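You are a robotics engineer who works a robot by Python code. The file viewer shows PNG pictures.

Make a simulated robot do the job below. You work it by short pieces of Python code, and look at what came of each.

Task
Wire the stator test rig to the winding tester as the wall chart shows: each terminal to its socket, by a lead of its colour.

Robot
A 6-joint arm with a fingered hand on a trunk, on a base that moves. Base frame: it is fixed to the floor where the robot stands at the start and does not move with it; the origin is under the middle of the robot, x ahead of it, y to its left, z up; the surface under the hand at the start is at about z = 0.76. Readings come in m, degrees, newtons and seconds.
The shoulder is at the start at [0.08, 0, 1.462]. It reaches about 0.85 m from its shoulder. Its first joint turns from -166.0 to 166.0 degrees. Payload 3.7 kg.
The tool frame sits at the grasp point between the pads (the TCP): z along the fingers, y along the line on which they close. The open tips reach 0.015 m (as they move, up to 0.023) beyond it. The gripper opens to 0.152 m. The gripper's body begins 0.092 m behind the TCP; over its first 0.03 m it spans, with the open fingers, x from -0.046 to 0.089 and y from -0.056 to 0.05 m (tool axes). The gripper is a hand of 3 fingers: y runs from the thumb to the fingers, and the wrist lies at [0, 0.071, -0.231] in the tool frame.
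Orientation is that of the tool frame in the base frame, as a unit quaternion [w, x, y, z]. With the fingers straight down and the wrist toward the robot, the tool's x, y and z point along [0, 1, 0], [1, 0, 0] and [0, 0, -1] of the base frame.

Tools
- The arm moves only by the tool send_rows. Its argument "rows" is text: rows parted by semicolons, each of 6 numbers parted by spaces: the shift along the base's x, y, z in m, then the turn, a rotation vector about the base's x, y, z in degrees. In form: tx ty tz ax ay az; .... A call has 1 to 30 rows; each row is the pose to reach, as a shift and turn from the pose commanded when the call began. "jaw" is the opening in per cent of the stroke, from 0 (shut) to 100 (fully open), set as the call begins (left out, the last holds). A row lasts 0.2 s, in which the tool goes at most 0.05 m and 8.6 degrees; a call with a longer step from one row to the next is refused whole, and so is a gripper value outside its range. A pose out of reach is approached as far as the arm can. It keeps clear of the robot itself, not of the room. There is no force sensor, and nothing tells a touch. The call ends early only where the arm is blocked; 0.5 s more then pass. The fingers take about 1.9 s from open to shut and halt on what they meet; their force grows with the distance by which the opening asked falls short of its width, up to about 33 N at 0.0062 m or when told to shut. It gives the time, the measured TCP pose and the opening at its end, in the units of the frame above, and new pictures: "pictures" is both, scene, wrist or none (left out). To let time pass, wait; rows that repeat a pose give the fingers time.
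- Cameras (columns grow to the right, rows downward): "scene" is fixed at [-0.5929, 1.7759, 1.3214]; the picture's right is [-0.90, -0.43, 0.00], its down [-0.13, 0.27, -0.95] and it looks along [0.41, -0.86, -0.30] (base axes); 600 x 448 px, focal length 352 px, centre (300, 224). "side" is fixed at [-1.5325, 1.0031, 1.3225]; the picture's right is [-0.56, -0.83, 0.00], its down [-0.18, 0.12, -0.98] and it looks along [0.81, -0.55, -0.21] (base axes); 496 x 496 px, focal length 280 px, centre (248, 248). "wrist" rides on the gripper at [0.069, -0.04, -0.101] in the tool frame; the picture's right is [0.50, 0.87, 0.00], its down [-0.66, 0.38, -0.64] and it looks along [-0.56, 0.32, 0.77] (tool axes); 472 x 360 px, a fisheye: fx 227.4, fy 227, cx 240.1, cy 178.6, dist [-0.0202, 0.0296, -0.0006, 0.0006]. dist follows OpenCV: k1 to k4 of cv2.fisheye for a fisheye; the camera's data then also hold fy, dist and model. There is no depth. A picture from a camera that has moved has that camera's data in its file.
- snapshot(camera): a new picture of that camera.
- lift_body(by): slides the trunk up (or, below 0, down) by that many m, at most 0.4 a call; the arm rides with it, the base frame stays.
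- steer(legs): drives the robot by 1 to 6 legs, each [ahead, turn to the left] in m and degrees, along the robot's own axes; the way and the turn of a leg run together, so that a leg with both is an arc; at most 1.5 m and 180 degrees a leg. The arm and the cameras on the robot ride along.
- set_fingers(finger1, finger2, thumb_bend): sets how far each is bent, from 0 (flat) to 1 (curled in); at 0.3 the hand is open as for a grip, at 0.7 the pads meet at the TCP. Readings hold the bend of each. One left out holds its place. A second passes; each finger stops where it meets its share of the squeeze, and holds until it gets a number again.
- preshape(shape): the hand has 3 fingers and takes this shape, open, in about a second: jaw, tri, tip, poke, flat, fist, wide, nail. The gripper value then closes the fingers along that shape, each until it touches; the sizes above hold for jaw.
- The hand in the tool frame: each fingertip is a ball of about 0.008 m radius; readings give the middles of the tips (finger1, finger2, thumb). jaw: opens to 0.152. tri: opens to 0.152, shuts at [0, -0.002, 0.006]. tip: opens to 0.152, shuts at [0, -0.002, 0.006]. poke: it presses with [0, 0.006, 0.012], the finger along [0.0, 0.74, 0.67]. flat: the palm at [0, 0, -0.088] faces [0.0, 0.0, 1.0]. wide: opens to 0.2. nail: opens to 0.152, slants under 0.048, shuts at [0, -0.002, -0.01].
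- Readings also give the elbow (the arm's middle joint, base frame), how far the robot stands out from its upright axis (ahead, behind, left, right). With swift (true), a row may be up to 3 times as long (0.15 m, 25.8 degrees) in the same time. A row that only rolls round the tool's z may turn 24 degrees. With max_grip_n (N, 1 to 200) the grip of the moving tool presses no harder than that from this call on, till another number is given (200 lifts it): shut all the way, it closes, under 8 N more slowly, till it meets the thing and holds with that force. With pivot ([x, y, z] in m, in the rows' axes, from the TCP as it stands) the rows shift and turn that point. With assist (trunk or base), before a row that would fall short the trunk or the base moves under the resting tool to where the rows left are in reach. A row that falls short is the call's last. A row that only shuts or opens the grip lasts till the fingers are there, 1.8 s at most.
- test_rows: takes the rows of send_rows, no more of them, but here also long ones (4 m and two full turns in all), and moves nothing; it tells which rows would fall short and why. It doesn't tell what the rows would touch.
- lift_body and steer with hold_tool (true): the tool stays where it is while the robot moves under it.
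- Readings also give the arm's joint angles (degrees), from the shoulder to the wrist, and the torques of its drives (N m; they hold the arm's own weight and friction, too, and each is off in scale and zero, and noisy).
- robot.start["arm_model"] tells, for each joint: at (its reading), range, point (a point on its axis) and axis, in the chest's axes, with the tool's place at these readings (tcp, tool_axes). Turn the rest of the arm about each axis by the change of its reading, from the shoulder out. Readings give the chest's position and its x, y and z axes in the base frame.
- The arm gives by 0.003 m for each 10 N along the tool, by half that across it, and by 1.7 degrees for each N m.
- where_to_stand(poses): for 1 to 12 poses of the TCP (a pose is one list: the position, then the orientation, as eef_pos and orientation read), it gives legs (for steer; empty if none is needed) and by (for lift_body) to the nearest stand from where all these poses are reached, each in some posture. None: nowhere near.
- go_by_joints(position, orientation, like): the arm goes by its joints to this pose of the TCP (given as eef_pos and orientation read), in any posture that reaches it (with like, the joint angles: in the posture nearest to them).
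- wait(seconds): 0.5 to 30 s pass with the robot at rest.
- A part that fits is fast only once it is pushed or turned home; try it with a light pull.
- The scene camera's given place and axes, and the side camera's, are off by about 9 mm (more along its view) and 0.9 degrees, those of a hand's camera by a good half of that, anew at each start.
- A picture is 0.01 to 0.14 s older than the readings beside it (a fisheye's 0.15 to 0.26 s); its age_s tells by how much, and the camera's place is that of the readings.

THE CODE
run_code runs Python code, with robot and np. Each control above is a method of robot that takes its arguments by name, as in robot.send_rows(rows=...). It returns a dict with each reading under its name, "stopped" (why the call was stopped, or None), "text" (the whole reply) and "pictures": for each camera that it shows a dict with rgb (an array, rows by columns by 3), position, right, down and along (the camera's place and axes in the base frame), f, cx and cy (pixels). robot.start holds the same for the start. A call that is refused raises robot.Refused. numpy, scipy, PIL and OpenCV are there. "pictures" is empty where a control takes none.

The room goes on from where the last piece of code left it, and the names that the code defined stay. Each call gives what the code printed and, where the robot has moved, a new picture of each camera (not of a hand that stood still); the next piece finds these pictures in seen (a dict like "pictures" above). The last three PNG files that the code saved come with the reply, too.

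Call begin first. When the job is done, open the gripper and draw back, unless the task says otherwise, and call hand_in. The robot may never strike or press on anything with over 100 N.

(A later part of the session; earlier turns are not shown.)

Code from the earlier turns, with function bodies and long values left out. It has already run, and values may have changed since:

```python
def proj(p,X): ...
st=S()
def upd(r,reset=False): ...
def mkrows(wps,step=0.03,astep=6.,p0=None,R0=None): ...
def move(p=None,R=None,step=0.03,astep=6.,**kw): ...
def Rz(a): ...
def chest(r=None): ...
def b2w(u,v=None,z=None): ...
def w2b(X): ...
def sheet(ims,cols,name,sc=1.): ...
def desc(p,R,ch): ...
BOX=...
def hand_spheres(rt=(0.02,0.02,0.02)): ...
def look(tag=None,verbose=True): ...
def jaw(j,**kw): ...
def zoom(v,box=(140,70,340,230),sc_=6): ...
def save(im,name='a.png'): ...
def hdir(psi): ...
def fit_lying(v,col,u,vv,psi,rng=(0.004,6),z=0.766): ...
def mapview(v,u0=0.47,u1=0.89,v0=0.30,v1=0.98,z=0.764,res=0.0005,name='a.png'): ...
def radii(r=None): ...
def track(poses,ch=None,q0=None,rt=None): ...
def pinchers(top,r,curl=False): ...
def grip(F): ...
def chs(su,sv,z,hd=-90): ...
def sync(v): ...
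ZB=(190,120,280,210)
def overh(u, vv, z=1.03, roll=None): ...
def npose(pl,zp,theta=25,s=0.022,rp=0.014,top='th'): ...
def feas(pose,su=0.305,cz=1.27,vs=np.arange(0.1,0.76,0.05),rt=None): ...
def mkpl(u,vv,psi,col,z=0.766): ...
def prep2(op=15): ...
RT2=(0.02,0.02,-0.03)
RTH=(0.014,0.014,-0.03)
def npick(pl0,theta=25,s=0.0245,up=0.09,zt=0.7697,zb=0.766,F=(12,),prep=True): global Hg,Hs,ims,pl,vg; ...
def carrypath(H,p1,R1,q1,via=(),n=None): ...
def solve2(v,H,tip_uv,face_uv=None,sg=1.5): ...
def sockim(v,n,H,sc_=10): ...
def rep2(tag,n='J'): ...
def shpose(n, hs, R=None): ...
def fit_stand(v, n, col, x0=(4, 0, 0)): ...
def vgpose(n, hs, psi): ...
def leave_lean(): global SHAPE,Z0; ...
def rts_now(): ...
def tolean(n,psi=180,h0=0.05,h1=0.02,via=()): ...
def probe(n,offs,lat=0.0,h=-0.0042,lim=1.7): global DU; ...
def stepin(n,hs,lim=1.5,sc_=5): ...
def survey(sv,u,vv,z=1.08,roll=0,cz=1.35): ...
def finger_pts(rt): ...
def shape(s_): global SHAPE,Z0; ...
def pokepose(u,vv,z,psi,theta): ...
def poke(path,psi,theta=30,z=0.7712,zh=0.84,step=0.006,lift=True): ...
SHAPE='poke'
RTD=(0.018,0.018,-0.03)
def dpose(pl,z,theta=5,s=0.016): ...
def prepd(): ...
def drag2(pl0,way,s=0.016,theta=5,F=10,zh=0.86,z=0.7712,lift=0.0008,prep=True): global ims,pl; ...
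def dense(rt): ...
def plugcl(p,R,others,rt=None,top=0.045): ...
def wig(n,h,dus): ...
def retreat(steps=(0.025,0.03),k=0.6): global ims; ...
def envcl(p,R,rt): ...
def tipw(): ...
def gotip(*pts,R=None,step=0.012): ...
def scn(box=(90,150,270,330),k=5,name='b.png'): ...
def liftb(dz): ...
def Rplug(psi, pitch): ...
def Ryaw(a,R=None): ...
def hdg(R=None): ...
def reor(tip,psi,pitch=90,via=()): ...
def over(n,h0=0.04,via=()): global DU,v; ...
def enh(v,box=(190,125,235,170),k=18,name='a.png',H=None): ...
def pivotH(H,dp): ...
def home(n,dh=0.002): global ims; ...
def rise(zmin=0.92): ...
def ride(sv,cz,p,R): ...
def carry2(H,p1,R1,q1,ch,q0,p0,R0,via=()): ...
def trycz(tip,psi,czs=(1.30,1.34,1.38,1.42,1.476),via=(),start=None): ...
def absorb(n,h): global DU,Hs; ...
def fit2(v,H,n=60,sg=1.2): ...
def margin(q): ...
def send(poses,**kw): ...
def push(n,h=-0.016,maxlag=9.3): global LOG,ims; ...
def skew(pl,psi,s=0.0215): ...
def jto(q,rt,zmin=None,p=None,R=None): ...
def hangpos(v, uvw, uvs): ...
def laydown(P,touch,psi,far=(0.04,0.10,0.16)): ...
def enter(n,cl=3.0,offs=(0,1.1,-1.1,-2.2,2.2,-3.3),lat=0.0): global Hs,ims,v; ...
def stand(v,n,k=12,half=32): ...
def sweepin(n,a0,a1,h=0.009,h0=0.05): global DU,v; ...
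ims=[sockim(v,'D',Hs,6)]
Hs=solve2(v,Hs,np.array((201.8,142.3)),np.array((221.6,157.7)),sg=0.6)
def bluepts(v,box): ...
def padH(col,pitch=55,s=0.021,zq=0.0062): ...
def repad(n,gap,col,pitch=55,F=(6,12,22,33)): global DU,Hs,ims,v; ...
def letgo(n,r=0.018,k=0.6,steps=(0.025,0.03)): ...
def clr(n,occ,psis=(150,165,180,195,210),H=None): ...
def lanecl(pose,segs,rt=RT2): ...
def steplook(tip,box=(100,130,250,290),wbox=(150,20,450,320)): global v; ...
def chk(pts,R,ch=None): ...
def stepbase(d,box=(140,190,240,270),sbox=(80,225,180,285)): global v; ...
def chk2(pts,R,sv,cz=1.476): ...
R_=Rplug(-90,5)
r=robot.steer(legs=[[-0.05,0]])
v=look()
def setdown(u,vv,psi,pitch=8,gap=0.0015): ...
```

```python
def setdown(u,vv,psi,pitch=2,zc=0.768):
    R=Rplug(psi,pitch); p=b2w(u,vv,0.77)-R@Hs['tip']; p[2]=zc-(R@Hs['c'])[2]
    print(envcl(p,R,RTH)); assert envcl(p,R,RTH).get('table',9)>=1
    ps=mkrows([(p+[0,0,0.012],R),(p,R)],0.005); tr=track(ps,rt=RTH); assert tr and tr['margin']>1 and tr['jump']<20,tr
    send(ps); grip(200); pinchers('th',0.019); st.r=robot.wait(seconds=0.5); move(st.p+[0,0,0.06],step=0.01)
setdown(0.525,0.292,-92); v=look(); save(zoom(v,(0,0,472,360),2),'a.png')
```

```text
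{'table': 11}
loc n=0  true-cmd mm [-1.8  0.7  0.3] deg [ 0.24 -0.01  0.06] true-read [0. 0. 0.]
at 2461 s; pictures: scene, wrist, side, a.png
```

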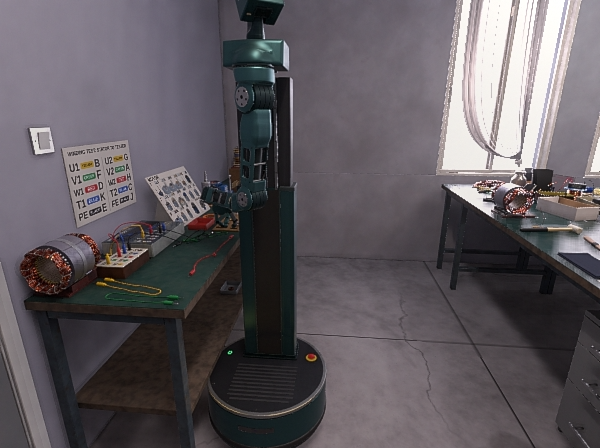

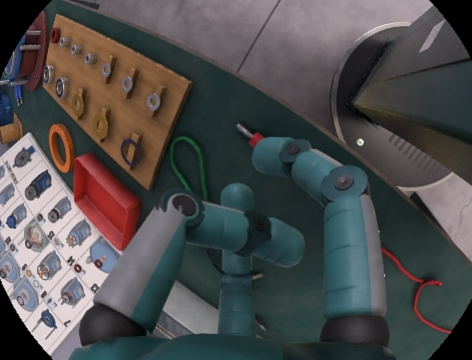

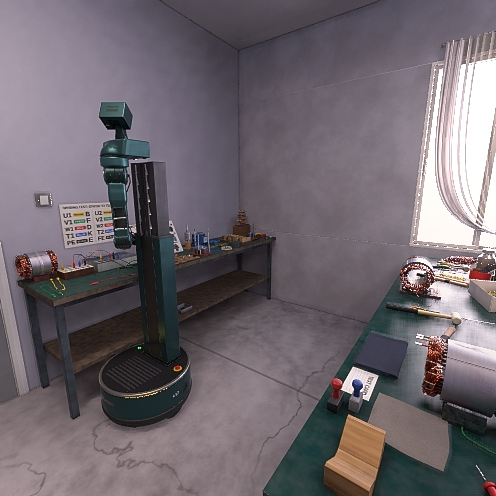

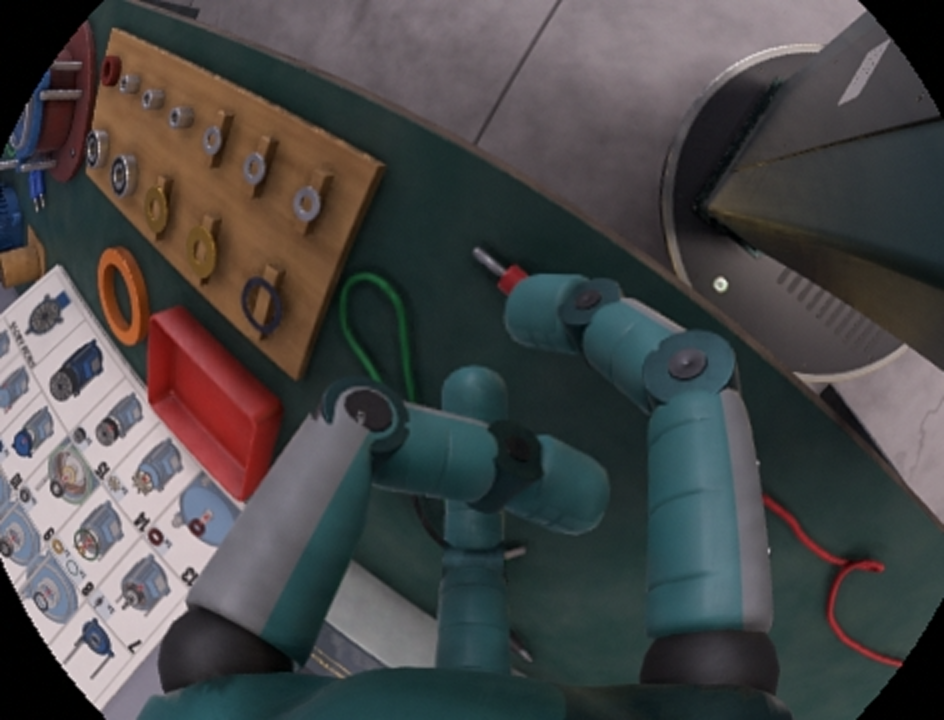

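```python
rise(0.95); shape('jaw'); jaw(100); vo=survey(0.42,0.66,0.42,1.04,0,1.38); mapview(vo,u0=0.48,u1=0.89,v0=0.22,v1=0.68,res=0.00042)
```

```text
base {'u': 0.318, 'v': 0.341, 'hd': 90.5, 'su': 0.315, 'sv': 0.423, 'z': 1.382}
loc n=15 med px 0.02 true-cmd mm [-1.9 -3.1 -1.2] deg [ 0.15  0.32 -0.18] true-read [-0.  -0.4 -0.7]
at 2482 s; pictures: scene, wrist, side, a.png
```

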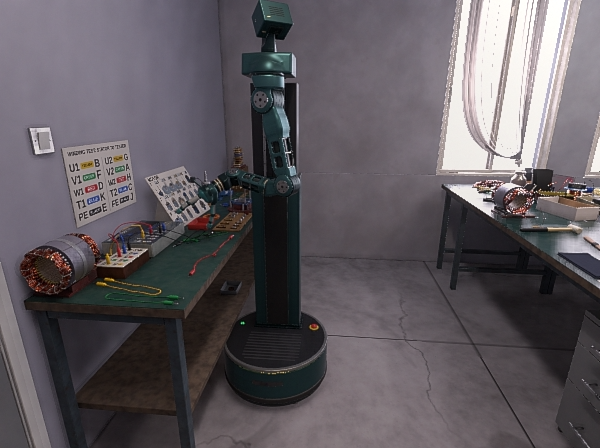

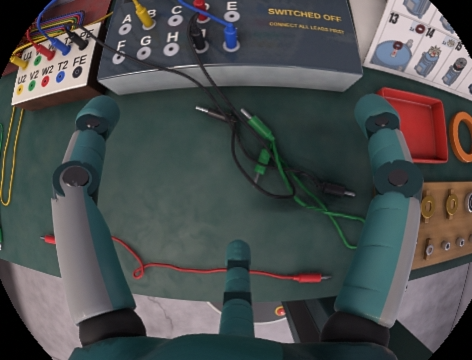

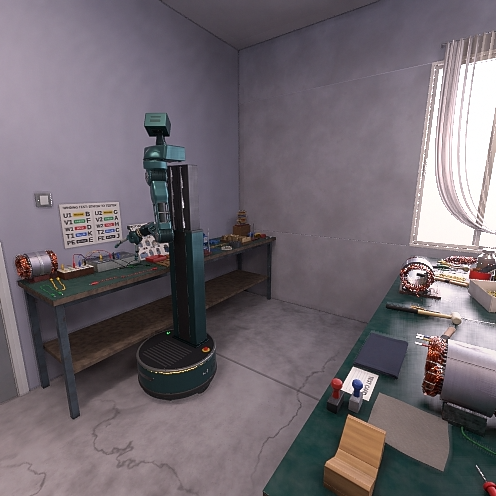

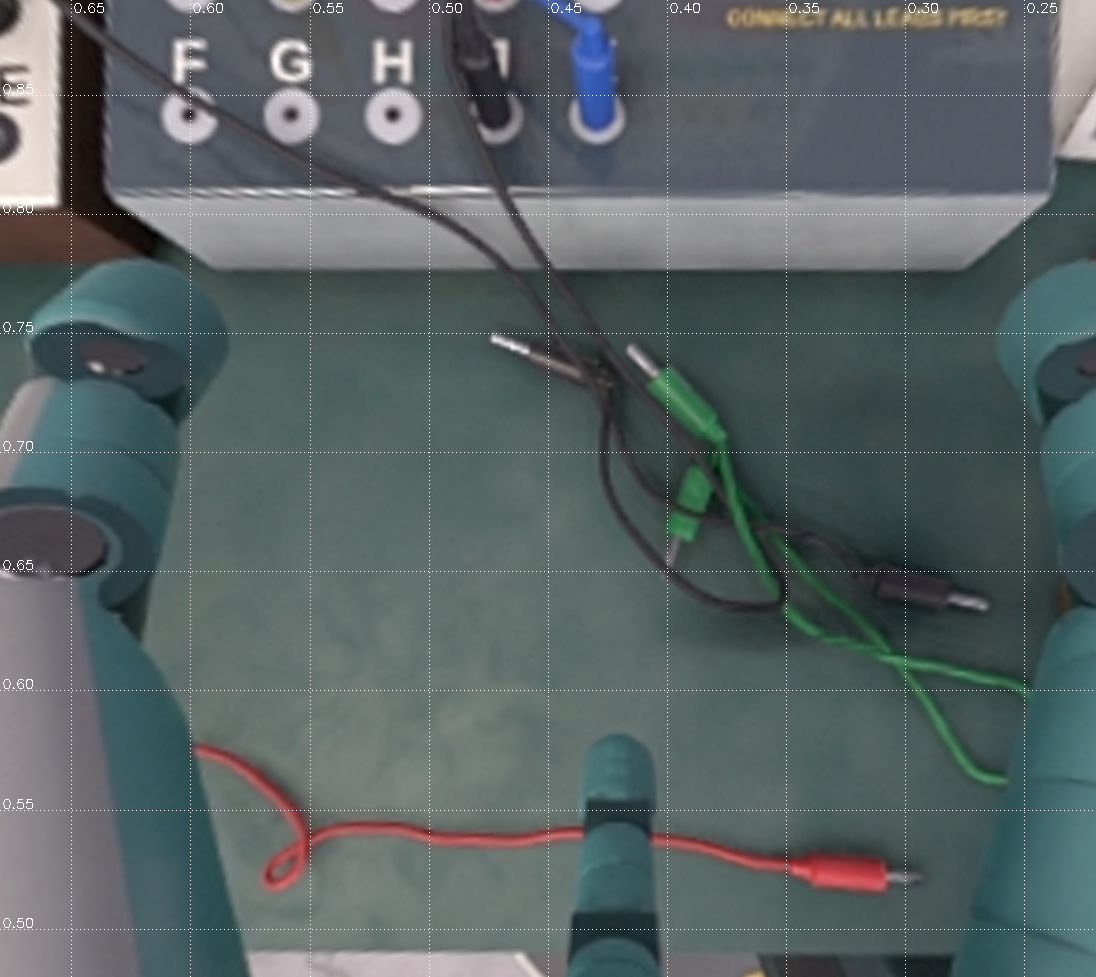

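```python
vo2=overh(0.67,0.35,0.99,0); mapview(vo2,u0=0.54,u1=0.79,v0=0.20,v1=0.50,res=0.00027)
```

```text
Traceback (most recent call last):
  File "code323", line 1, in <module>
    vo2=overh(0.67,0.35,0.99,0); mapview(vo2,u0=0.54,u1=0.79,v0=0.20,v1=0.50,res=0.00027)
  File "code99", line 9, in overh
    _,ro,p,R,q=min(c,key=lambda t:t[0]); lw=lowest(q0,q,(0.084,)*3); assert lw.min()>min(lw[0],lw[-1])-0.03,lw
               ~~~^^^^^^^^^^^^^^^^^^^^^
ValueError: min() iterable argument is empty
at 2482 s; pictures: none, as the robot has not moved
```

```python
mapview(vo,u0=0.54,u1=0.79,v0=0.22,v1=0.50,res=0.00025)
pk=fit_lying(vo,'black',0.639,0.282,-100,rng=(0.004,8)); print(pk['b'].round(4),pk['psi'],pk['score'])
pg1=fit_lying(vo,'green',0.732,0.405,42,rng=(0.004,8)); print(pg1['b'].round(4),pg1['psi'],pg1['score'])
pg2=fit_lying(vo,'green',0.666,0.395,160,rng=(0.004,8)); print(pg2['b'].round(4),pg2['psi'],pg2['score'])
pk2=fit_lying(vo,'black',0.740,0.458,72,rng=(0.004,8)); print(pk2['b'].round(4),pk2['psi'],pk2['score'])
```

```text
[0.6403 0.284  0.766 ] -103.75774314143955 58.65990447998047
[0.7315 0.4041 0.766 ] 44.163423501998835 50.90447235107422
[0.6649 0.3956 0.766 ] 158.15060359090762 34.90853500366211
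[0.7419 0.4577 0.766 ] 69.78247811181403 39.40327072143555
at 2482 s; pictures: a.png
```

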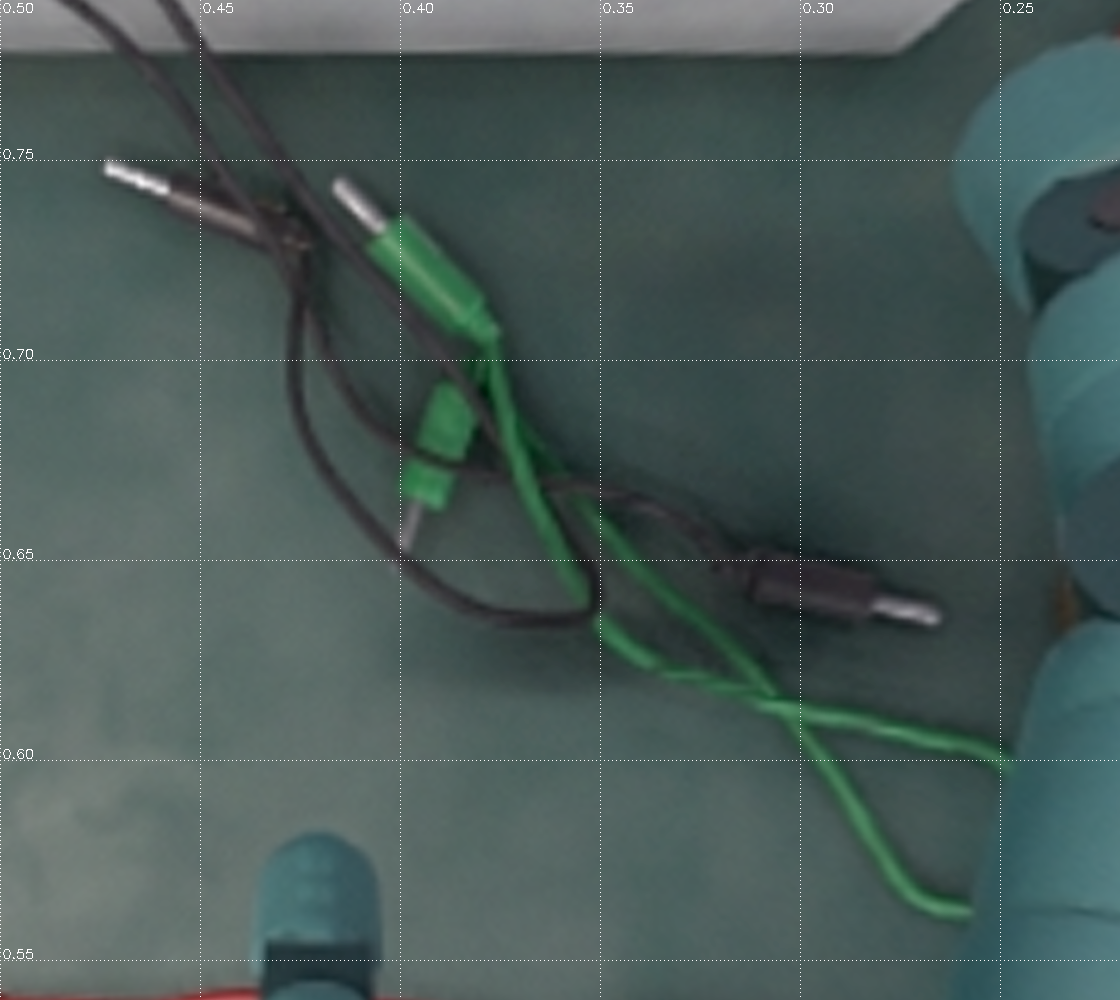

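```python
print(np.arange(0.1,0.76,0.05).round(2))
for cz in (1.30,1.36):
    print(cz,'start',feas(dpose(pg1,0.7712,5,0.012),su=0.315,cz=cz))
    for ps_,uv in ((20,(0.735,0.335)),(0,(0.735,0.325)),(-15,(0.735,0.322)),(-30,(0.733,0.32))):
        q_=mkpl(*uv,ps_,'green'); print(cz,ps_,feas(dpose(q_,0.7712,5,0.012),su=0.315,cz=cz),'|',feas(npose(q_,0.77,25,0.0215),su=0.315,cz=cz),envcl(*npose(q_,0.7694,25,0.0215),RT2))
```

```text
[0.1  0.15 0.2  0.25 0.3  0.35 0.4  0.45 0.5  0.55 0.6  0.65 0.7  0.75]
1.3 start    . 161 154 147 140 133 126 119 113 107   .   .   .   .
1.3 20 -166   .   .   . 158 150 141 134 127   .   .   .   .   . | -152   .   . 152 136 125 117 110   .   .   .   .   .   . {'table': -15, 'tray': -9}
1.3 0 -141-149-157-165   .   . 165 157 149 141   .   .   .   . | -118-125-134-148   .   . 148 134   .   .   .   .   .   . {'table': -15, 'tray': -4}
1.3 -15 -125-132-139-146-155-164   .   .   . 160   .   .   .   . | -103-109-114-121-131-145-165   . 155   .   .   .   .   . {'table': -15, 'tray': 8}
1.3 -30 -111-117-123-130-137-145-153-162   .   .   .   .   .   . |  -92 -97-102-107-112-120-129-142-158   .   .   .   .   . {'table': -15, 'tray': 23}
1.36 start  164 157 149 141 133 125 117 111 104  98   .   .   .   .
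1.36 20 -163   .   . 165 154 144 134 126 119   .   .   .   .   . | -135-159   . 137 119 108 101  96   .   .   .   .   .   . {'table': -15, 'tray': -9}
1.36 0 -134-142-152-162   .   . 162 152 142 134   .   .   .   . | -101-108-117-132-160 160 132 117   .   .   .   .   .   . {'table': -15, 'tray': -4}
1.36 -15 -116-123-131-140-150-160   .   . 166 156   .   .   .   . |  -88 -94 -99-106-114-129-155   . 140   .   .   .   .   . {'table': -15, 'tray': 8}
1.36 -30 -101-108-115-122-130-138-148-158   .   .   .   .   .   . |  -76 -83 -88 -93 -98-104-113-125-145   .   .   .   .   . {'table': -15, 'tray': 23}
at 2482 s; pictures: none, as the robot has not moved
```

```python
print(BOX)
for q_ in (mkpl(0.735,0.325,0,'green'),mkpl(0.542,0.424,-95,'red')):
  for th in (20,25):
    p,R=npose(q_,0.7694,th,0.0215); S_=hand_spheres(RT2); P=w2b(S_[:,:3]@R.T+p); i=np.argmin(P[:,2]-S_[:,3]); print(th,i,P[i].round(4),S_[i].round(4),envcl(p,R,RT2))
    S_=dense(RT2); P=w2b(S_[:,:3]@R.T+p); i=np.argmin(P[:,2]-S_[:,3]); print('  dense',i,P[i].round(4),S_[i].round(4))
```

```text
{'table': ((0.49, 1.0), (-1.2, 0.97), (0.7, 0.7605)), 'rig': ((0.781, 0.885), (0.612, 0.8), (0.76, 0.811)), 'tester': ((0.778, 0.99), (0.283, 0.59), (0.76, 0.822)), 'wall': ((1.0, 1.2), (-2, 2), (0, 3)), 'mchart': ((0.8, 1.0), (-0.12, 0.27), (0.76, 0.99)), 'tray': ((0.66, 0.78), (0.14, 0.27), (0.76, 0.795)), 'puller': ((0.5, 0.72), (-0.32, -0.1), (0.76, 0.97)), 'cradle': ((0.868, 1.0), (0.65, 0.96), (0.76, 0.79))}
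20 0 [0.7162 0.3077 0.7533] [0.0173 0.01   0.006  0.0085] {'table': -16, 'tray': -4}
  dense 4 [0.7162 0.3077 0.7533] [0.0173 0.01   0.006  0.0085]
25 0 [0.7175 0.3077 0.7536] [0.0173 0.01   0.006  0.0085] {'table': -15, 'tray': -4}
  dense 4 [0.7175 0.3077 0.7536] [0.0173 0.01   0.006  0.0085]
20 0 [0.5264 0.4443 0.7533] [0.0173 0.01   0.006  0.0085] {'table': -16}
  dense 4 [0.5264 0.4443 0.7533] [0.0173 0.01   0.006  0.0085]
25 0 [0.5263 0.4429 0.7536] [0.0173 0.01   0.006  0.0085] {'table': -15}
  dense 4 [0.5263 0.4429 0.7536] [0.0173 0.01   0.006  0.0085]
at 2482 s; pictures: none, as the robot has not moved
```

```python
def asnail(f):
    global SHAPE
    s0=SHAPE; SHAPE='nail'
    try: return f()
    finally: SHAPE=s0
for ps_,uv in ((20,(0.73,0.345)),(10,(0.73,0.335)),(0,(0.73,0.332)),(0,(0.735,0.325)),(-15,(0.735,0.322))):
    q_=mkpl(*uv,ps_,'green'); print(ps_,uv,asnail(lambda:envcl(*npose(q_,0.7694,25,0.0215),RT2)),envcl(*dpose(q_,0.7712,5,0.012),RTD))
print(envcl(*dpose(pg1,0.7712,5,0.012),RTD))
```

```text
20 (0.73, 0.345) {'table': -1, 'tray': -9} {'table': 3, 'tester': 20, 'mchart': 3, 'tray': 15}
10 (0.73, 0.335) {'table': -1, 'tray': -12} {'table': 3, 'tester': 19, 'mchart': 8, 'tray': 11}
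0 (0.73, 0.332) {'table': -1, 'tray': -6} {'table': 3, 'tester': 19, 'mchart': 21, 'tray': 12}
0 (0.735, 0.325) {'table': -1, 'tray': -13} {'table': 3, 'tester': 14, 'mchart': 16, 'tray': 7}
-15 (0.735, 0.322) {'table': -1, 'tray': 1} {'table': 3, 'tester': 14, 'tray': 12}
{'table': 3, 'tester': 22}
at 2482 s; pictures: none, as the robot has not moved
```

```python
for ps_,uv in ((-15,(0.737,0.332)),(-20,(0.737,0.332)),(-25,(0.737,0.328)),(-20,(0.74,0.328))):
    q_=mkpl(*uv,ps_,'green'); print(ps_,uv,asnail(lambda:envcl(*npose(q_,0.7694,25,0.0215),RT2)),envcl(*dpose(q_,0.7712,5,0.012),RTD))
    for sv in (0.52,0.55,0.58):
        print('   ',sv,[desc(*dpose(x,0.7712,5,0.012),chs(0.315,sv,1.36,90)) for x in (pg1,q_)])
```

```text
-15 (0.737, 0.332) {'table': -1, 'tray': 11} {'table': 3, 'tester': 12, 'tray': 21}
    0.52 ['43,-76,101 e71', '11,-46,164 e78']
    0.55 ['44,-77,98 e67', '15,-46,158 e74']
    0.58 ['45,-78,94 e61', '18,-46,152 e70 | -161,46,-27 e70']
-20 (0.737, 0.332) {'table': -1, 'tray': 18} {'table': 3, 'tester': 13, 'tray': 24}
    0.52 ['43,-76,101 e71', '-']
    0.55 ['44,-77,98 e67', '9,-45,167 e75']
    0.58 ['45,-78,94 e61', '13,-44,161 e71']
-25 (0.737, 0.328) {'table': -1, 'tray': 20} {'table': 3, 'tester': 13, 'tray': 24}
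    0.52 ['43,-76,101 e71', '-']
    0.55 ['44,-77,98 e67', '-']
    0.58 ['45,-78,94 e61', '7,-43,169 e70']
-20 (0.74, 0.328) {'table': -1, 'tester': 28, 'tray': 14} {'table': 3, 'tester': 10, 'tray': 21}
    0.52 ['43,-76,101 e71', '-']
    0.55 ['44,-77,98 e67', '9,-45,166 e74']
    0.58 ['45,-78,94 e61', '13,-44,160 e69']
at 2482 s; pictures: none, as the robot has not moved
```

```python
prepd(); pl=pg1; p,R=dpose(pl,0.86,5,0.012); ride(0.58,1.36,p,R); v=look(); 
if v['nf']>=3: sync(v)
side=hdir(pl['psi']+90)
p,R=dpose(pl,0.80,5,0.012); move(p-side*0.017,R,step=0.012); v=look(); sync(v)
pl=fit_lying(v,'green',pl['b'][0],pl['b'][1],pl['psi'],rng=(0.003,5)); print(pl['b'].round(4),pl['psi'],pl['score'])
save(zoom(v,(130,70,350,290),5),'a.png')
```

```text
base {'u': 0.318, 'v': 0.501, 'hd': 90.4, 'su': 0.315, 'sv': 0.581, 'z': 1.36}
loc n=6 med px 0.04 true-cmd mm [-0.1 -0.4 -0.5] deg [-0.1  -0.   -0.06] true-read [-0.4  0.2  0.2]
loc n=2 med px 0.04 true-cmd mm [0.5 1.  0.7] deg [-0.1   0.02 -0.03] true-read [ 0.   1.3 -0.5]
[0.7315 0.4038 0.766 ] 44.50174573188772 27.910661697387695
at 2500 s; pictures: scene, wrist, side, a.png
```

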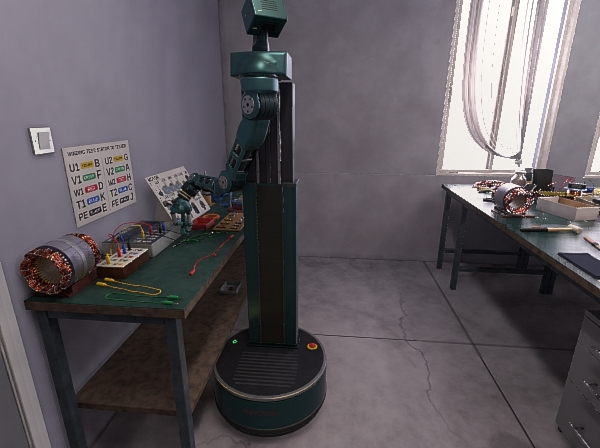

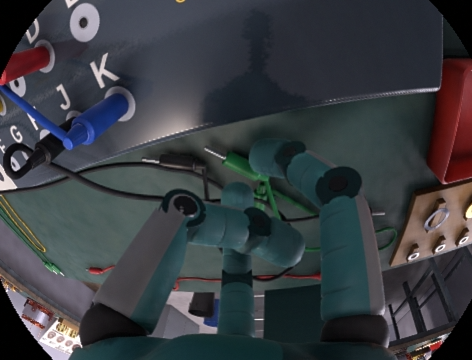

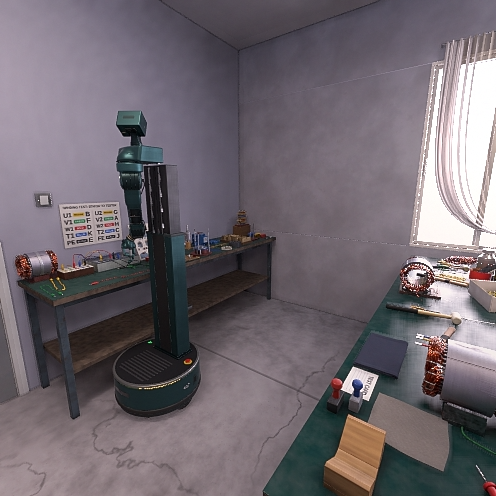

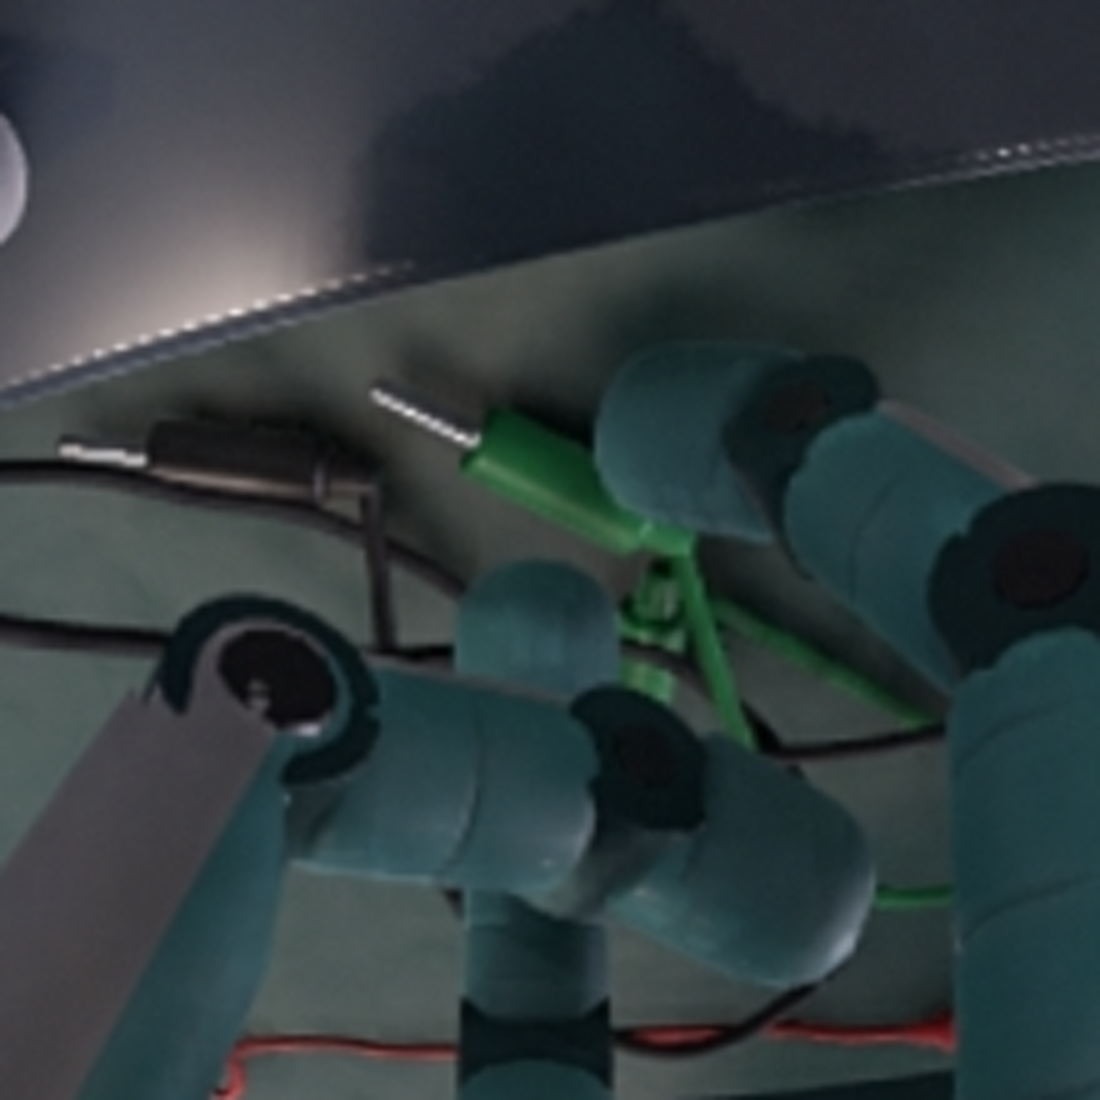

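```python
C0=w2b(np.array(vo['cam']['position'] if isinstance(vo['cam'],dict) and 'position' in vo['cam'] else vo['cam']['p']))
print(C0)
for a in ((0.75,0.431),(0.725,0.413),(0.70,0.389)):
    A=np.array([*a,0.764])
    for z in (0.77,0.78,0.79,0.80,0.81):
        X=C0+(A-C0)*(C0[2]-z)/(C0[2]-0.764); print(a,X.round(4),proj(v['cam'],b2w(X)).round(1),'lat %.1f along %.1f'%((b2w(X)-pl['c'])@side*1000,(b2w(X)-pl['c'])@pl['d']*1000))
```

```text
[0.65886905 0.41656611 1.03881808]
(0.75, 0.431) [0.748  0.4307 0.77  ] [184. 149.] lat 7.8 along 30.6
(0.75, 0.431) [0.7447 0.4302 0.78  ] [182.7 159.7] lat 9.7 along 27.8
(0.75, 0.431) [0.7414 0.4296 0.79  ] [181.3 171.3] lat 11.6 along 25.1
(0.75, 0.431) [0.7381 0.4291 0.8   ] [179.9 184. ] lat 13.6 along 22.4
(0.75, 0.431) [0.7347 0.4286 0.81  ] [178.5 197.6] lat 15.5 along 19.6
(0.725, 0.413) [0.7236 0.4131 0.77  ] [216.4 170.4] lat 12.2 along 0.8
(0.725, 0.413) [0.7211 0.4132 0.78  ] [215.2 180.8] lat 13.9 along -0.8
(0.725, 0.413) [0.7187 0.4133 0.79  ] [213.9 192. ] lat 15.7 along -2.5
(0.725, 0.413) [0.7163 0.4135 0.8   ] [212.6 204. ] lat 17.5 along -4.1
(0.725, 0.413) [0.7139 0.4136 0.81  ] [211.3 216.9] lat 19.2 along -5.7
(0.7, 0.389) [0.6991 0.3896 0.77  ] [253.5 189. ] lat 12.4 along -33.1
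(0.7, 0.389) [0.6976 0.3906 0.78  ] [252.3 198.9] lat 14.1 along -33.5
(0.7, 0.389) [0.6961 0.3916 0.79  ] [251.  209.5] lat 15.9 along -33.8
(0.7, 0.389) [0.6946 0.3926 0.8   ] [249.6 220.8] lat 17.7 along -34.2
(0.7, 0.389) [0.6931 0.3936 0.81  ] [248.  232.8] lat 19.4 along -34.6
at 2500 s; pictures: none, as the robot has not moved
```

```python
def drag3(way,off,s=0.012,theta=5,F=10,z=0.7712,lift=0.0008,zs=0.783):
    global ims
    wp=[dpose(mkpl(*w_,pl['col']),z+lift,theta,s) for w_ in way]; p,R=dpose(pl,zs,theta,s)
    tr=track(mkrows([(p+off,R),(p,R)]+wp,0.01,5),rt=RTD); print(tr); assert tr and tr['margin']>1.5 and tr['jump']<25 and min(x[0] for x in tr['cl'].values())>-0.002
    send(mkrows([(p+off,R),(p,R),dpose(pl,0.778,theta,s)],0.004)); v=look(verbose=False); sync(v); ims=[zoom(v,ZB,4)]; move(*dpose(pl,z,theta,s),step=0.004)
    for i in range(3):
        grip(F+2*i); pinchers('th',0.007); r_=radii()
        if r_[0][0]+r_[1][0]<29.5: break
        move(st.p+[0,0,0.0004])
    v=look(verbose=False); print(radii()[:2]); ims.append(zoom(v,ZB,4))
    send(mkrows([(st.p+[0,0,lift],st.R)]+wp,0.007,3)); v=look(verbose=False); print(radii()[:2]); ims.append(zoom(v,ZB,4))
    grip(200); pinchers('th',0.0185); move(st.p+[0,0,0.06],step=0.012); sheet(ims,3,'b.png')
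drag3([(0.738,0.375,25),(0.737,0.333,-20)],-side*0.015)
v=look(); mapview(v,u0=0.56,u1=0.79,v0=0.22,v1=0.50,res=0.0003)
```

```text
{'margin': np.float64(3.1), 'jump': np.float64(7.5), 'q': array([124.,  17.,   0.,  71.,  13., -45., 161.]), 'cl': {'arm': (0.09, 'mchart'), 'fing': (0.003, 'table'), 'body': (0.011, 'mchart')}}
[(12.2, 7.8), (13.2, 7.7)]
[(9.2, 7.2), (17.1, 10.0)]
loc n=6 med px 0.04 true-cmd mm [ 0.1  0.1 -0.4] deg [-0.16  0.4   0.3 ] true-read [0.4 0.3 0.8]
at 2516 s; pictures: scene, wrist, side, b.png, a.png
```

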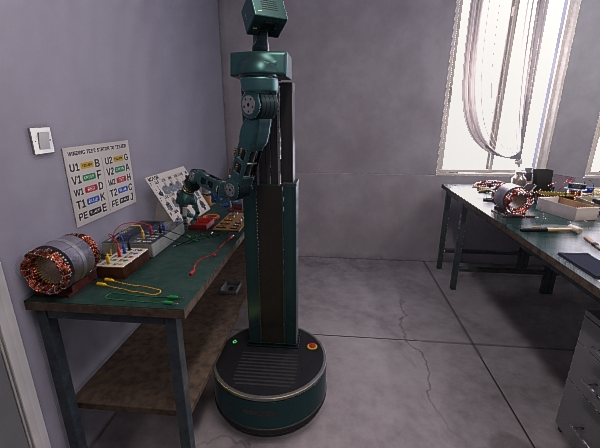

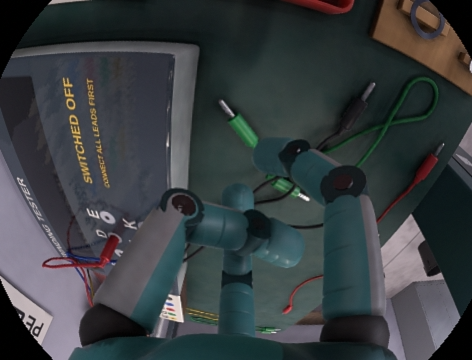

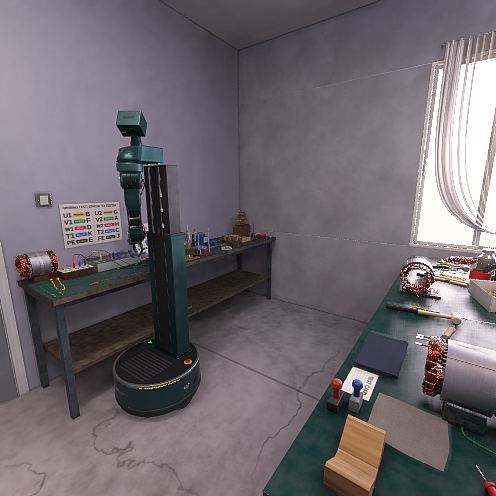

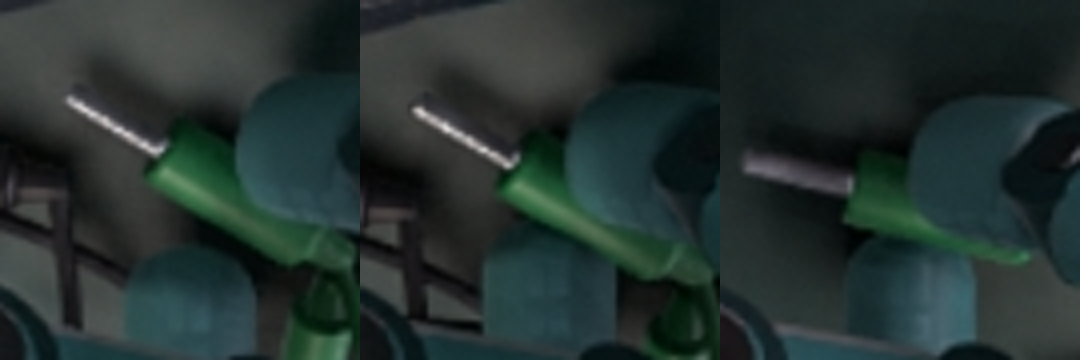

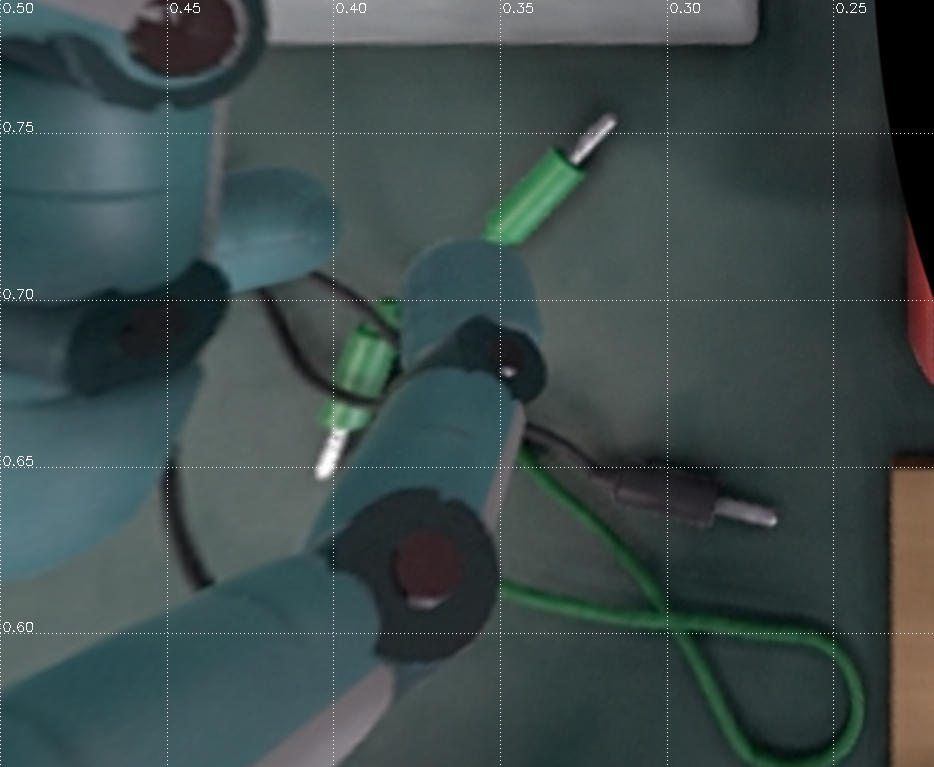

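```python
pl=fit_lying(v,'green',0.739,0.330,-43,rng=(0.004,8)); print(pl['b'].round(4),pl['psi'],pl['score'])
for th in (25,30):
  print(th,asnail(lambda:envcl(*npose(pl,0.7694,th,0.0215),RT2)))
  for cz in (1.30,1.36): print(cz,feas(npose(pl,0.772,th,0.0215),su=0.315,cz=cz),'|',feas(npose(pl,0.89,th,0.0215),su=0.315,cz=cz))
rise(0.93); prep2(); ride(0.45,1.36,*npose(pl,0.89,27,0.0215)); v=look(); 
if v['nf']>=3: sync(v)
pl=fit_lying(v,'green',pl['b'][0],pl['b'][1],pl['psi'],rng=(0.003,5)); print(pl['b'].round(4),pl['psi'],pl['score'])
mapview(v,u0=0.56,u1=0.79,v0=0.22,v1=0.50,res=0.0003)
```

```text
[0.7425 0.327  0.766 ] -44.38818516618939 45.03548049926758
25 {'table': -1, 'tester': 25}
1.3  -78 -86 -92 -97-101-106-111-118-126-135-145-157   .   . | -103-109-114-119-123-128-133-140-146-153-161   .   .   .
1.36    . -69 -77 -83 -88 -92 -97-102-109-117-126-137   .   . |  -92 -98-103-108-112-117-123-129-137-146-155-163   .   .
30 {'table': -1, 'tester': 27}
1.3  -72 -82 -87 -92 -96-100-104-110-117-125-136-149   .   . | -101-107-111-116-120-124-129-135-142-149-157-165   .   .
1.36    .   . -71 -77 -82 -85 -89 -92 -97-101-107-111   .   . |  -88 -95-100-104-108-112-117-123-131-139-149-160   .   .
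base {'u': 0.31, 'v': 0.372, 'hd': 90.2, 'su': 0.317, 'sv': 0.453, 'z': 1.359}
loc n=2 med px 0.09 true-cmd mm [1.8 0.1 1.1] deg [-0.04 -0.11 -0.08] true-read [ 0.2 -0.   0.9]
[0.7423 0.3268 0.766 ] -42.40158245566097 46.70537567138672
at 2543 s; pictures: scene, wrist, side, a.png
```

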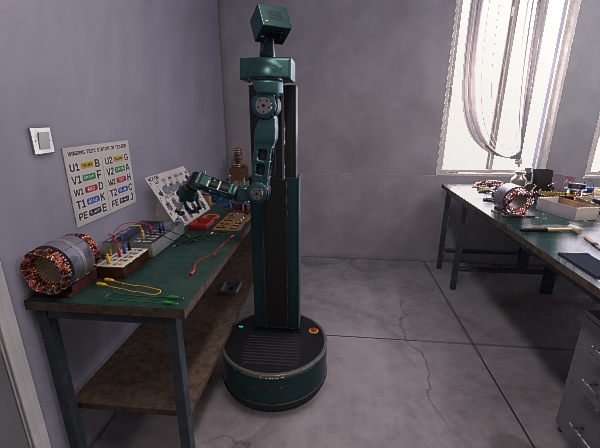

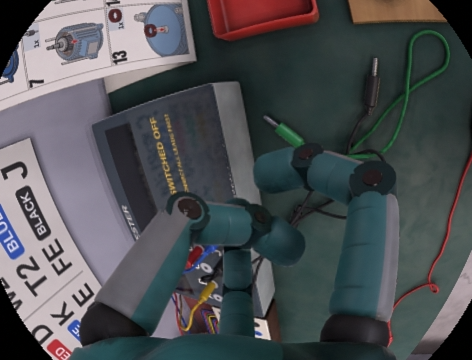

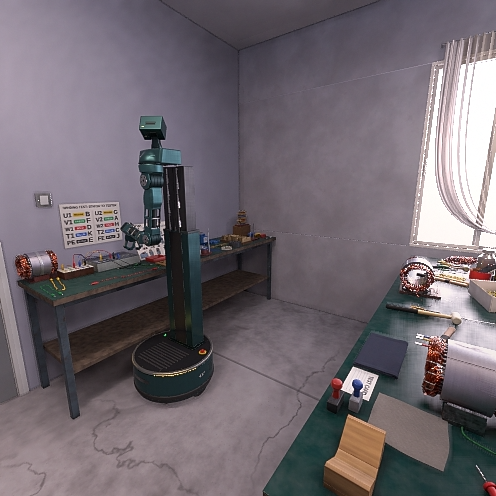

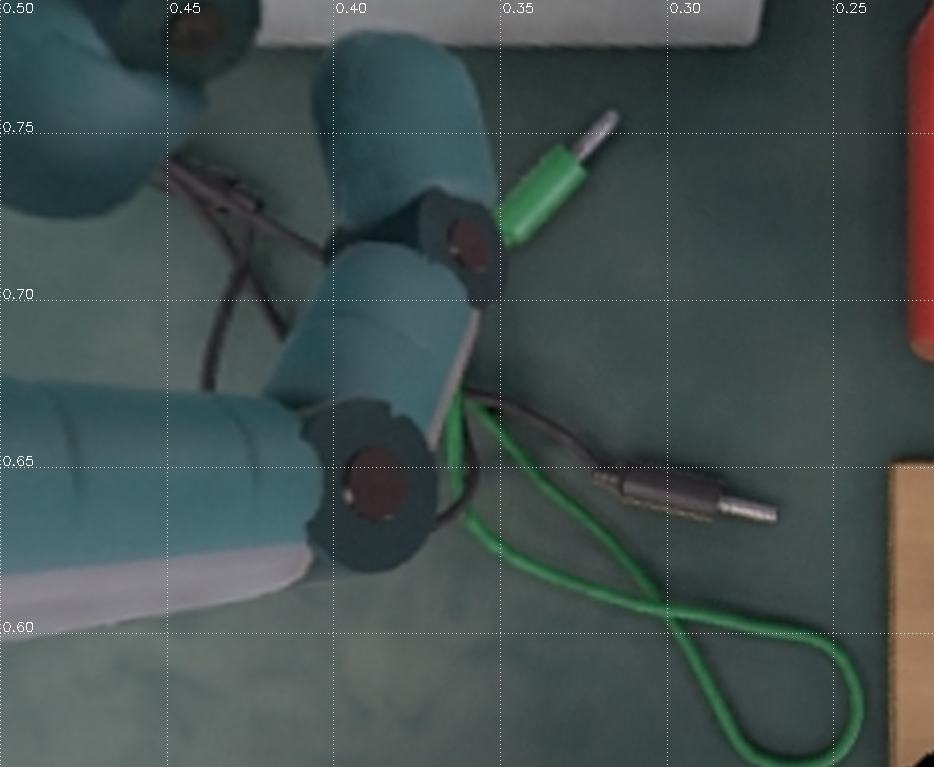

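```python
npick(pl,theta=27,s=0.0215,up=0.10,back=0.008)
```

```text
{'margin': np.float64(39.0), 'jump': np.float64(4.4), 'q': array([  91.,    1.,    0.,   78.,  -67.,  -42., -101.]), 'cl': {'arm': (0.127, 'table'), 'fing': (0.001, 'table'), 'body': (0.052, 'tester')}}
plug [0.742 0.328 0.766] -43.7 32 nf 0
offset [ 0.3 -0.3  0.2] plug [0.7408 0.328  0.766 ] -43.3 38
lag 0.0 torque -2.0
 close 8 [(17.7, -10.2), (17.9, -11.0)]
 close 10 [(14.2, -9.1), (14.3, -8.3)]
on table [-3.9  2.1 22.7 62.9  0.6] 39
[(12.1, 1.0), (11.6, 2.0), (-28.9, -41.9)]
held [-20.2   0.1  33.8  64.7   0.2] 22 [(12.1, 1.0), (11.6, 2.0)]
at 2566 s; pictures: scene, wrist, side, b.png, a.png
```

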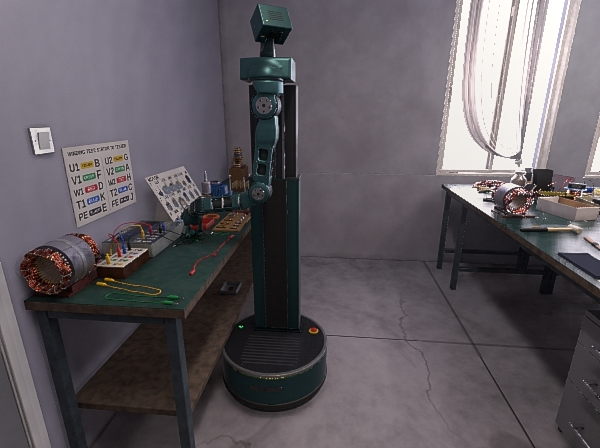

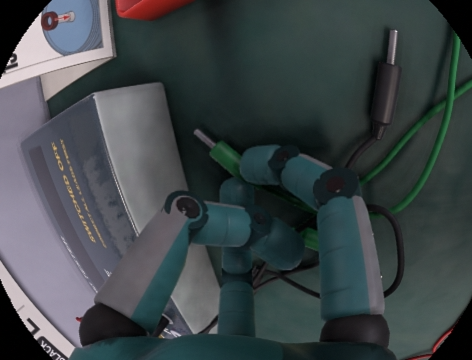

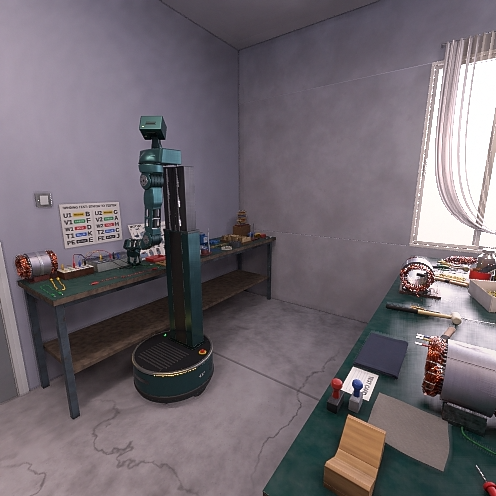

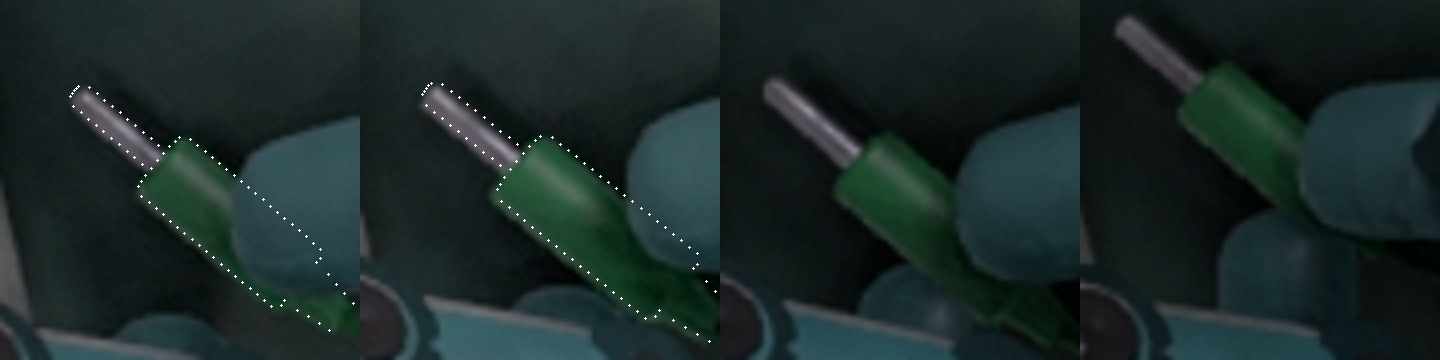

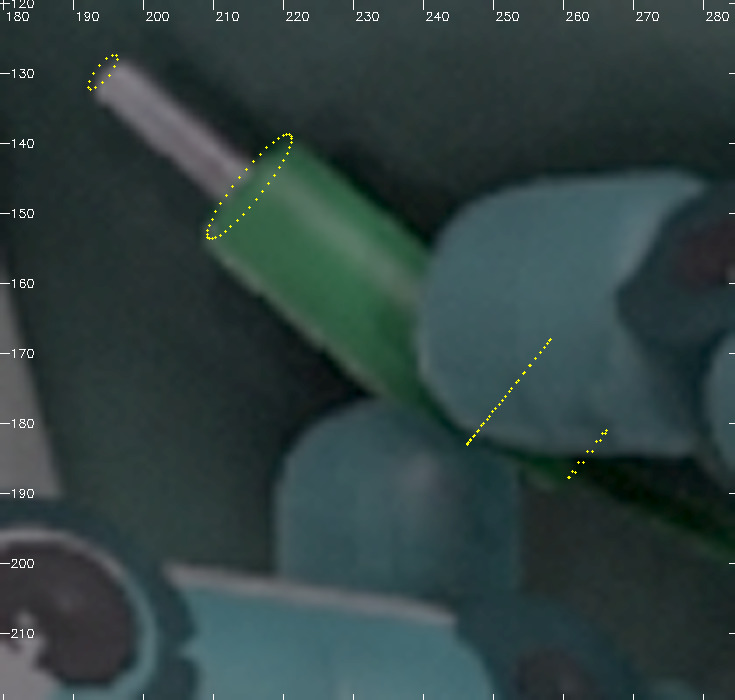

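```python
print(tipw().round(4),hdg(),w2b(st.p+st.R@Hs['c']).round(4))
R=Rplug(-48,3); p=b2w(0.738,0.308,0.768)-R@Hs['c']; print(envcl(p,R,RTH))
send(mkrows([(p+[0,0,0.006],R),(p,R)],0.004,3)); print(radii()); grip(200); pinchers('th',0.019); st.r=robot.wait(seconds=0.5); move(st.p+[0,0,0.09],step=0.01)
prep2(); v=look(); 
if v['nf']>=3: sync(v)
mapview(v,u0=0.56,u1=0.79,v0=0.22,v1=0.50,res=0.0003)
pl=fit_lying(v,'green',0.738,0.308,-48,rng=(0.006,12)); print(pl['b'].round(4),pl['psi'],pl['score'])
```

```text
[0.7576 0.3118 0.7633] (np.float64(-43.543070412193), np.float64(-1.7367171773827608)) [0.7445 0.3242 0.7628]
{'table': 21}
[(12.1, 1.0), (11.6, 2.0), (-28.9, -41.9)]
loc n=2 med px 0.08 true-cmd mm [-0.8 -1.1  0. ] deg [-0.12 -0.07  0.04] true-read [-0.7  0.1 -0.2]
[0.7332 0.3074 0.766 ] -68.80648459856795 52.84162139892578
at 2580 s; pictures: scene, wrist, side, a.png
```

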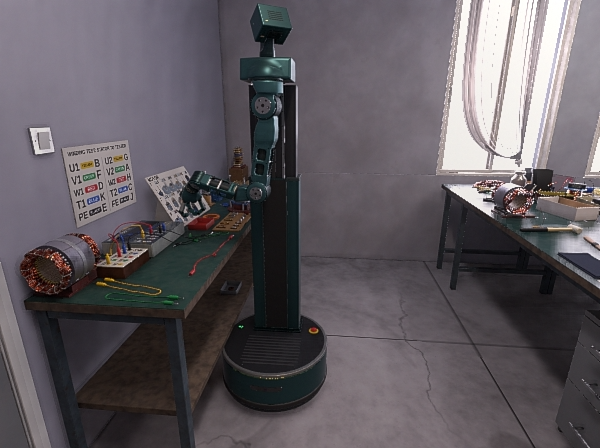

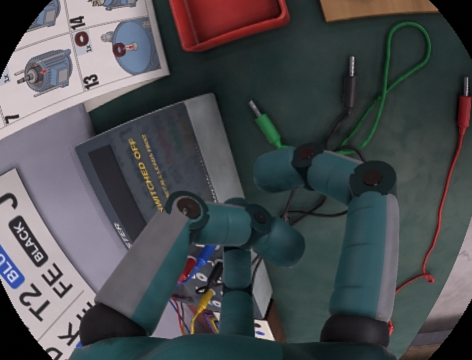

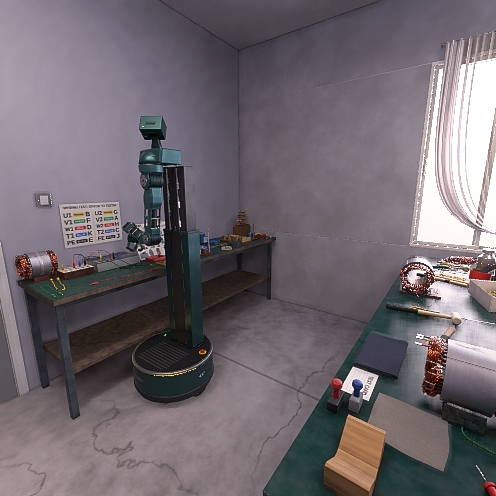

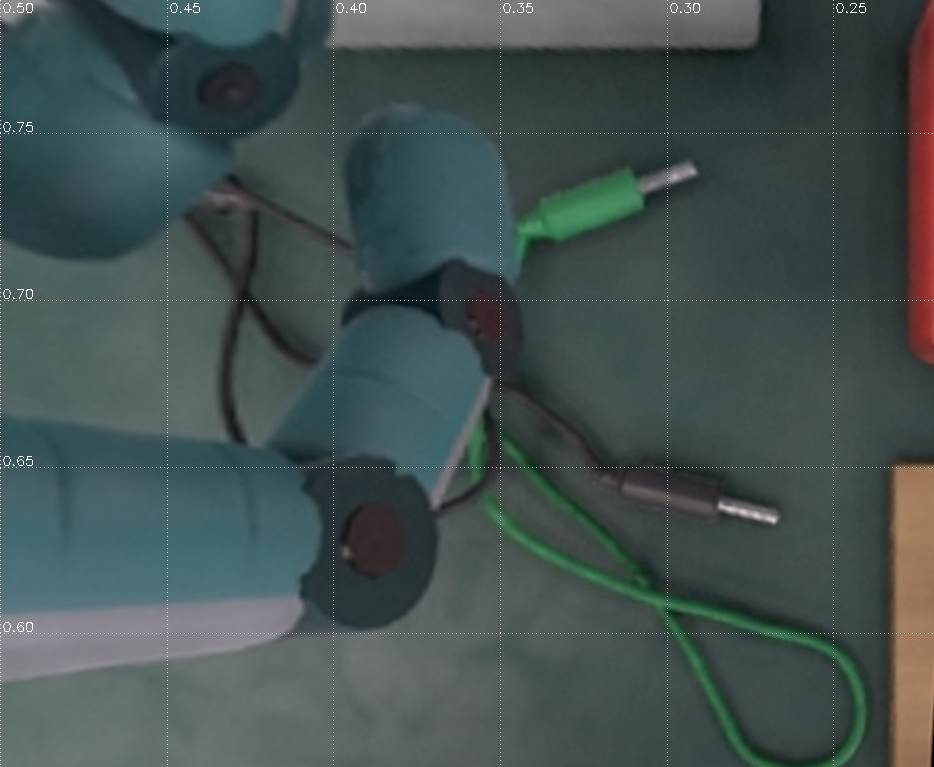

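```python
print(asnail(lambda:envcl(*npose(pl,0.7694,22,0.02),RT2)),desc(*npose(pl,0.7694,22,0.02),chest()),desc(*npose(pl,0.886,22,0.02),chest()))
npick(pl,theta=22,s=0.0205,up=0.09,zt=0.7697)
```

```text
{'table': -1, 'tester': 1, 'tray': 25} -64,-67,-89 e66 -57,-80,-113 e94
{'margin': np.float64(37.1), 'jump': np.float64(4.3), 'q': array([ 89.,  12.,   0.,  67., -64., -67., -90.]), 'cl': {'arm': (0.115, 'tester'), 'fing': (0.002, 'tester'), 'body': (0.038, 'tester')}}
plug [0.7324 0.3079 0.766 ] -68.7 38 nf 0
offset [0.3 0.2 0.1] plug [0.7331 0.3079 0.766 ] -68.5 41
lag -0.6 torque -1.9
 close 8 [(17.3, -10.3), (16.7, -9.2)]
 close 10 [(15.2, -8.9), (15.0, -8.7)]
 close 12 [(13.4, -7.1), (12.5, -6.7)]
on table [-4.5  3.2 22.  68.   1.2] 41
[(13.1, -0.1), (12.4, -1.5), (-29.0, -40.7)]
held [-15.6   0.   27.4  62.7   0.5] 28 [(13.1, -0.1), (12.4, -1.5)]
at 2604 s; pictures: scene, wrist, side, b.png, a.png
```

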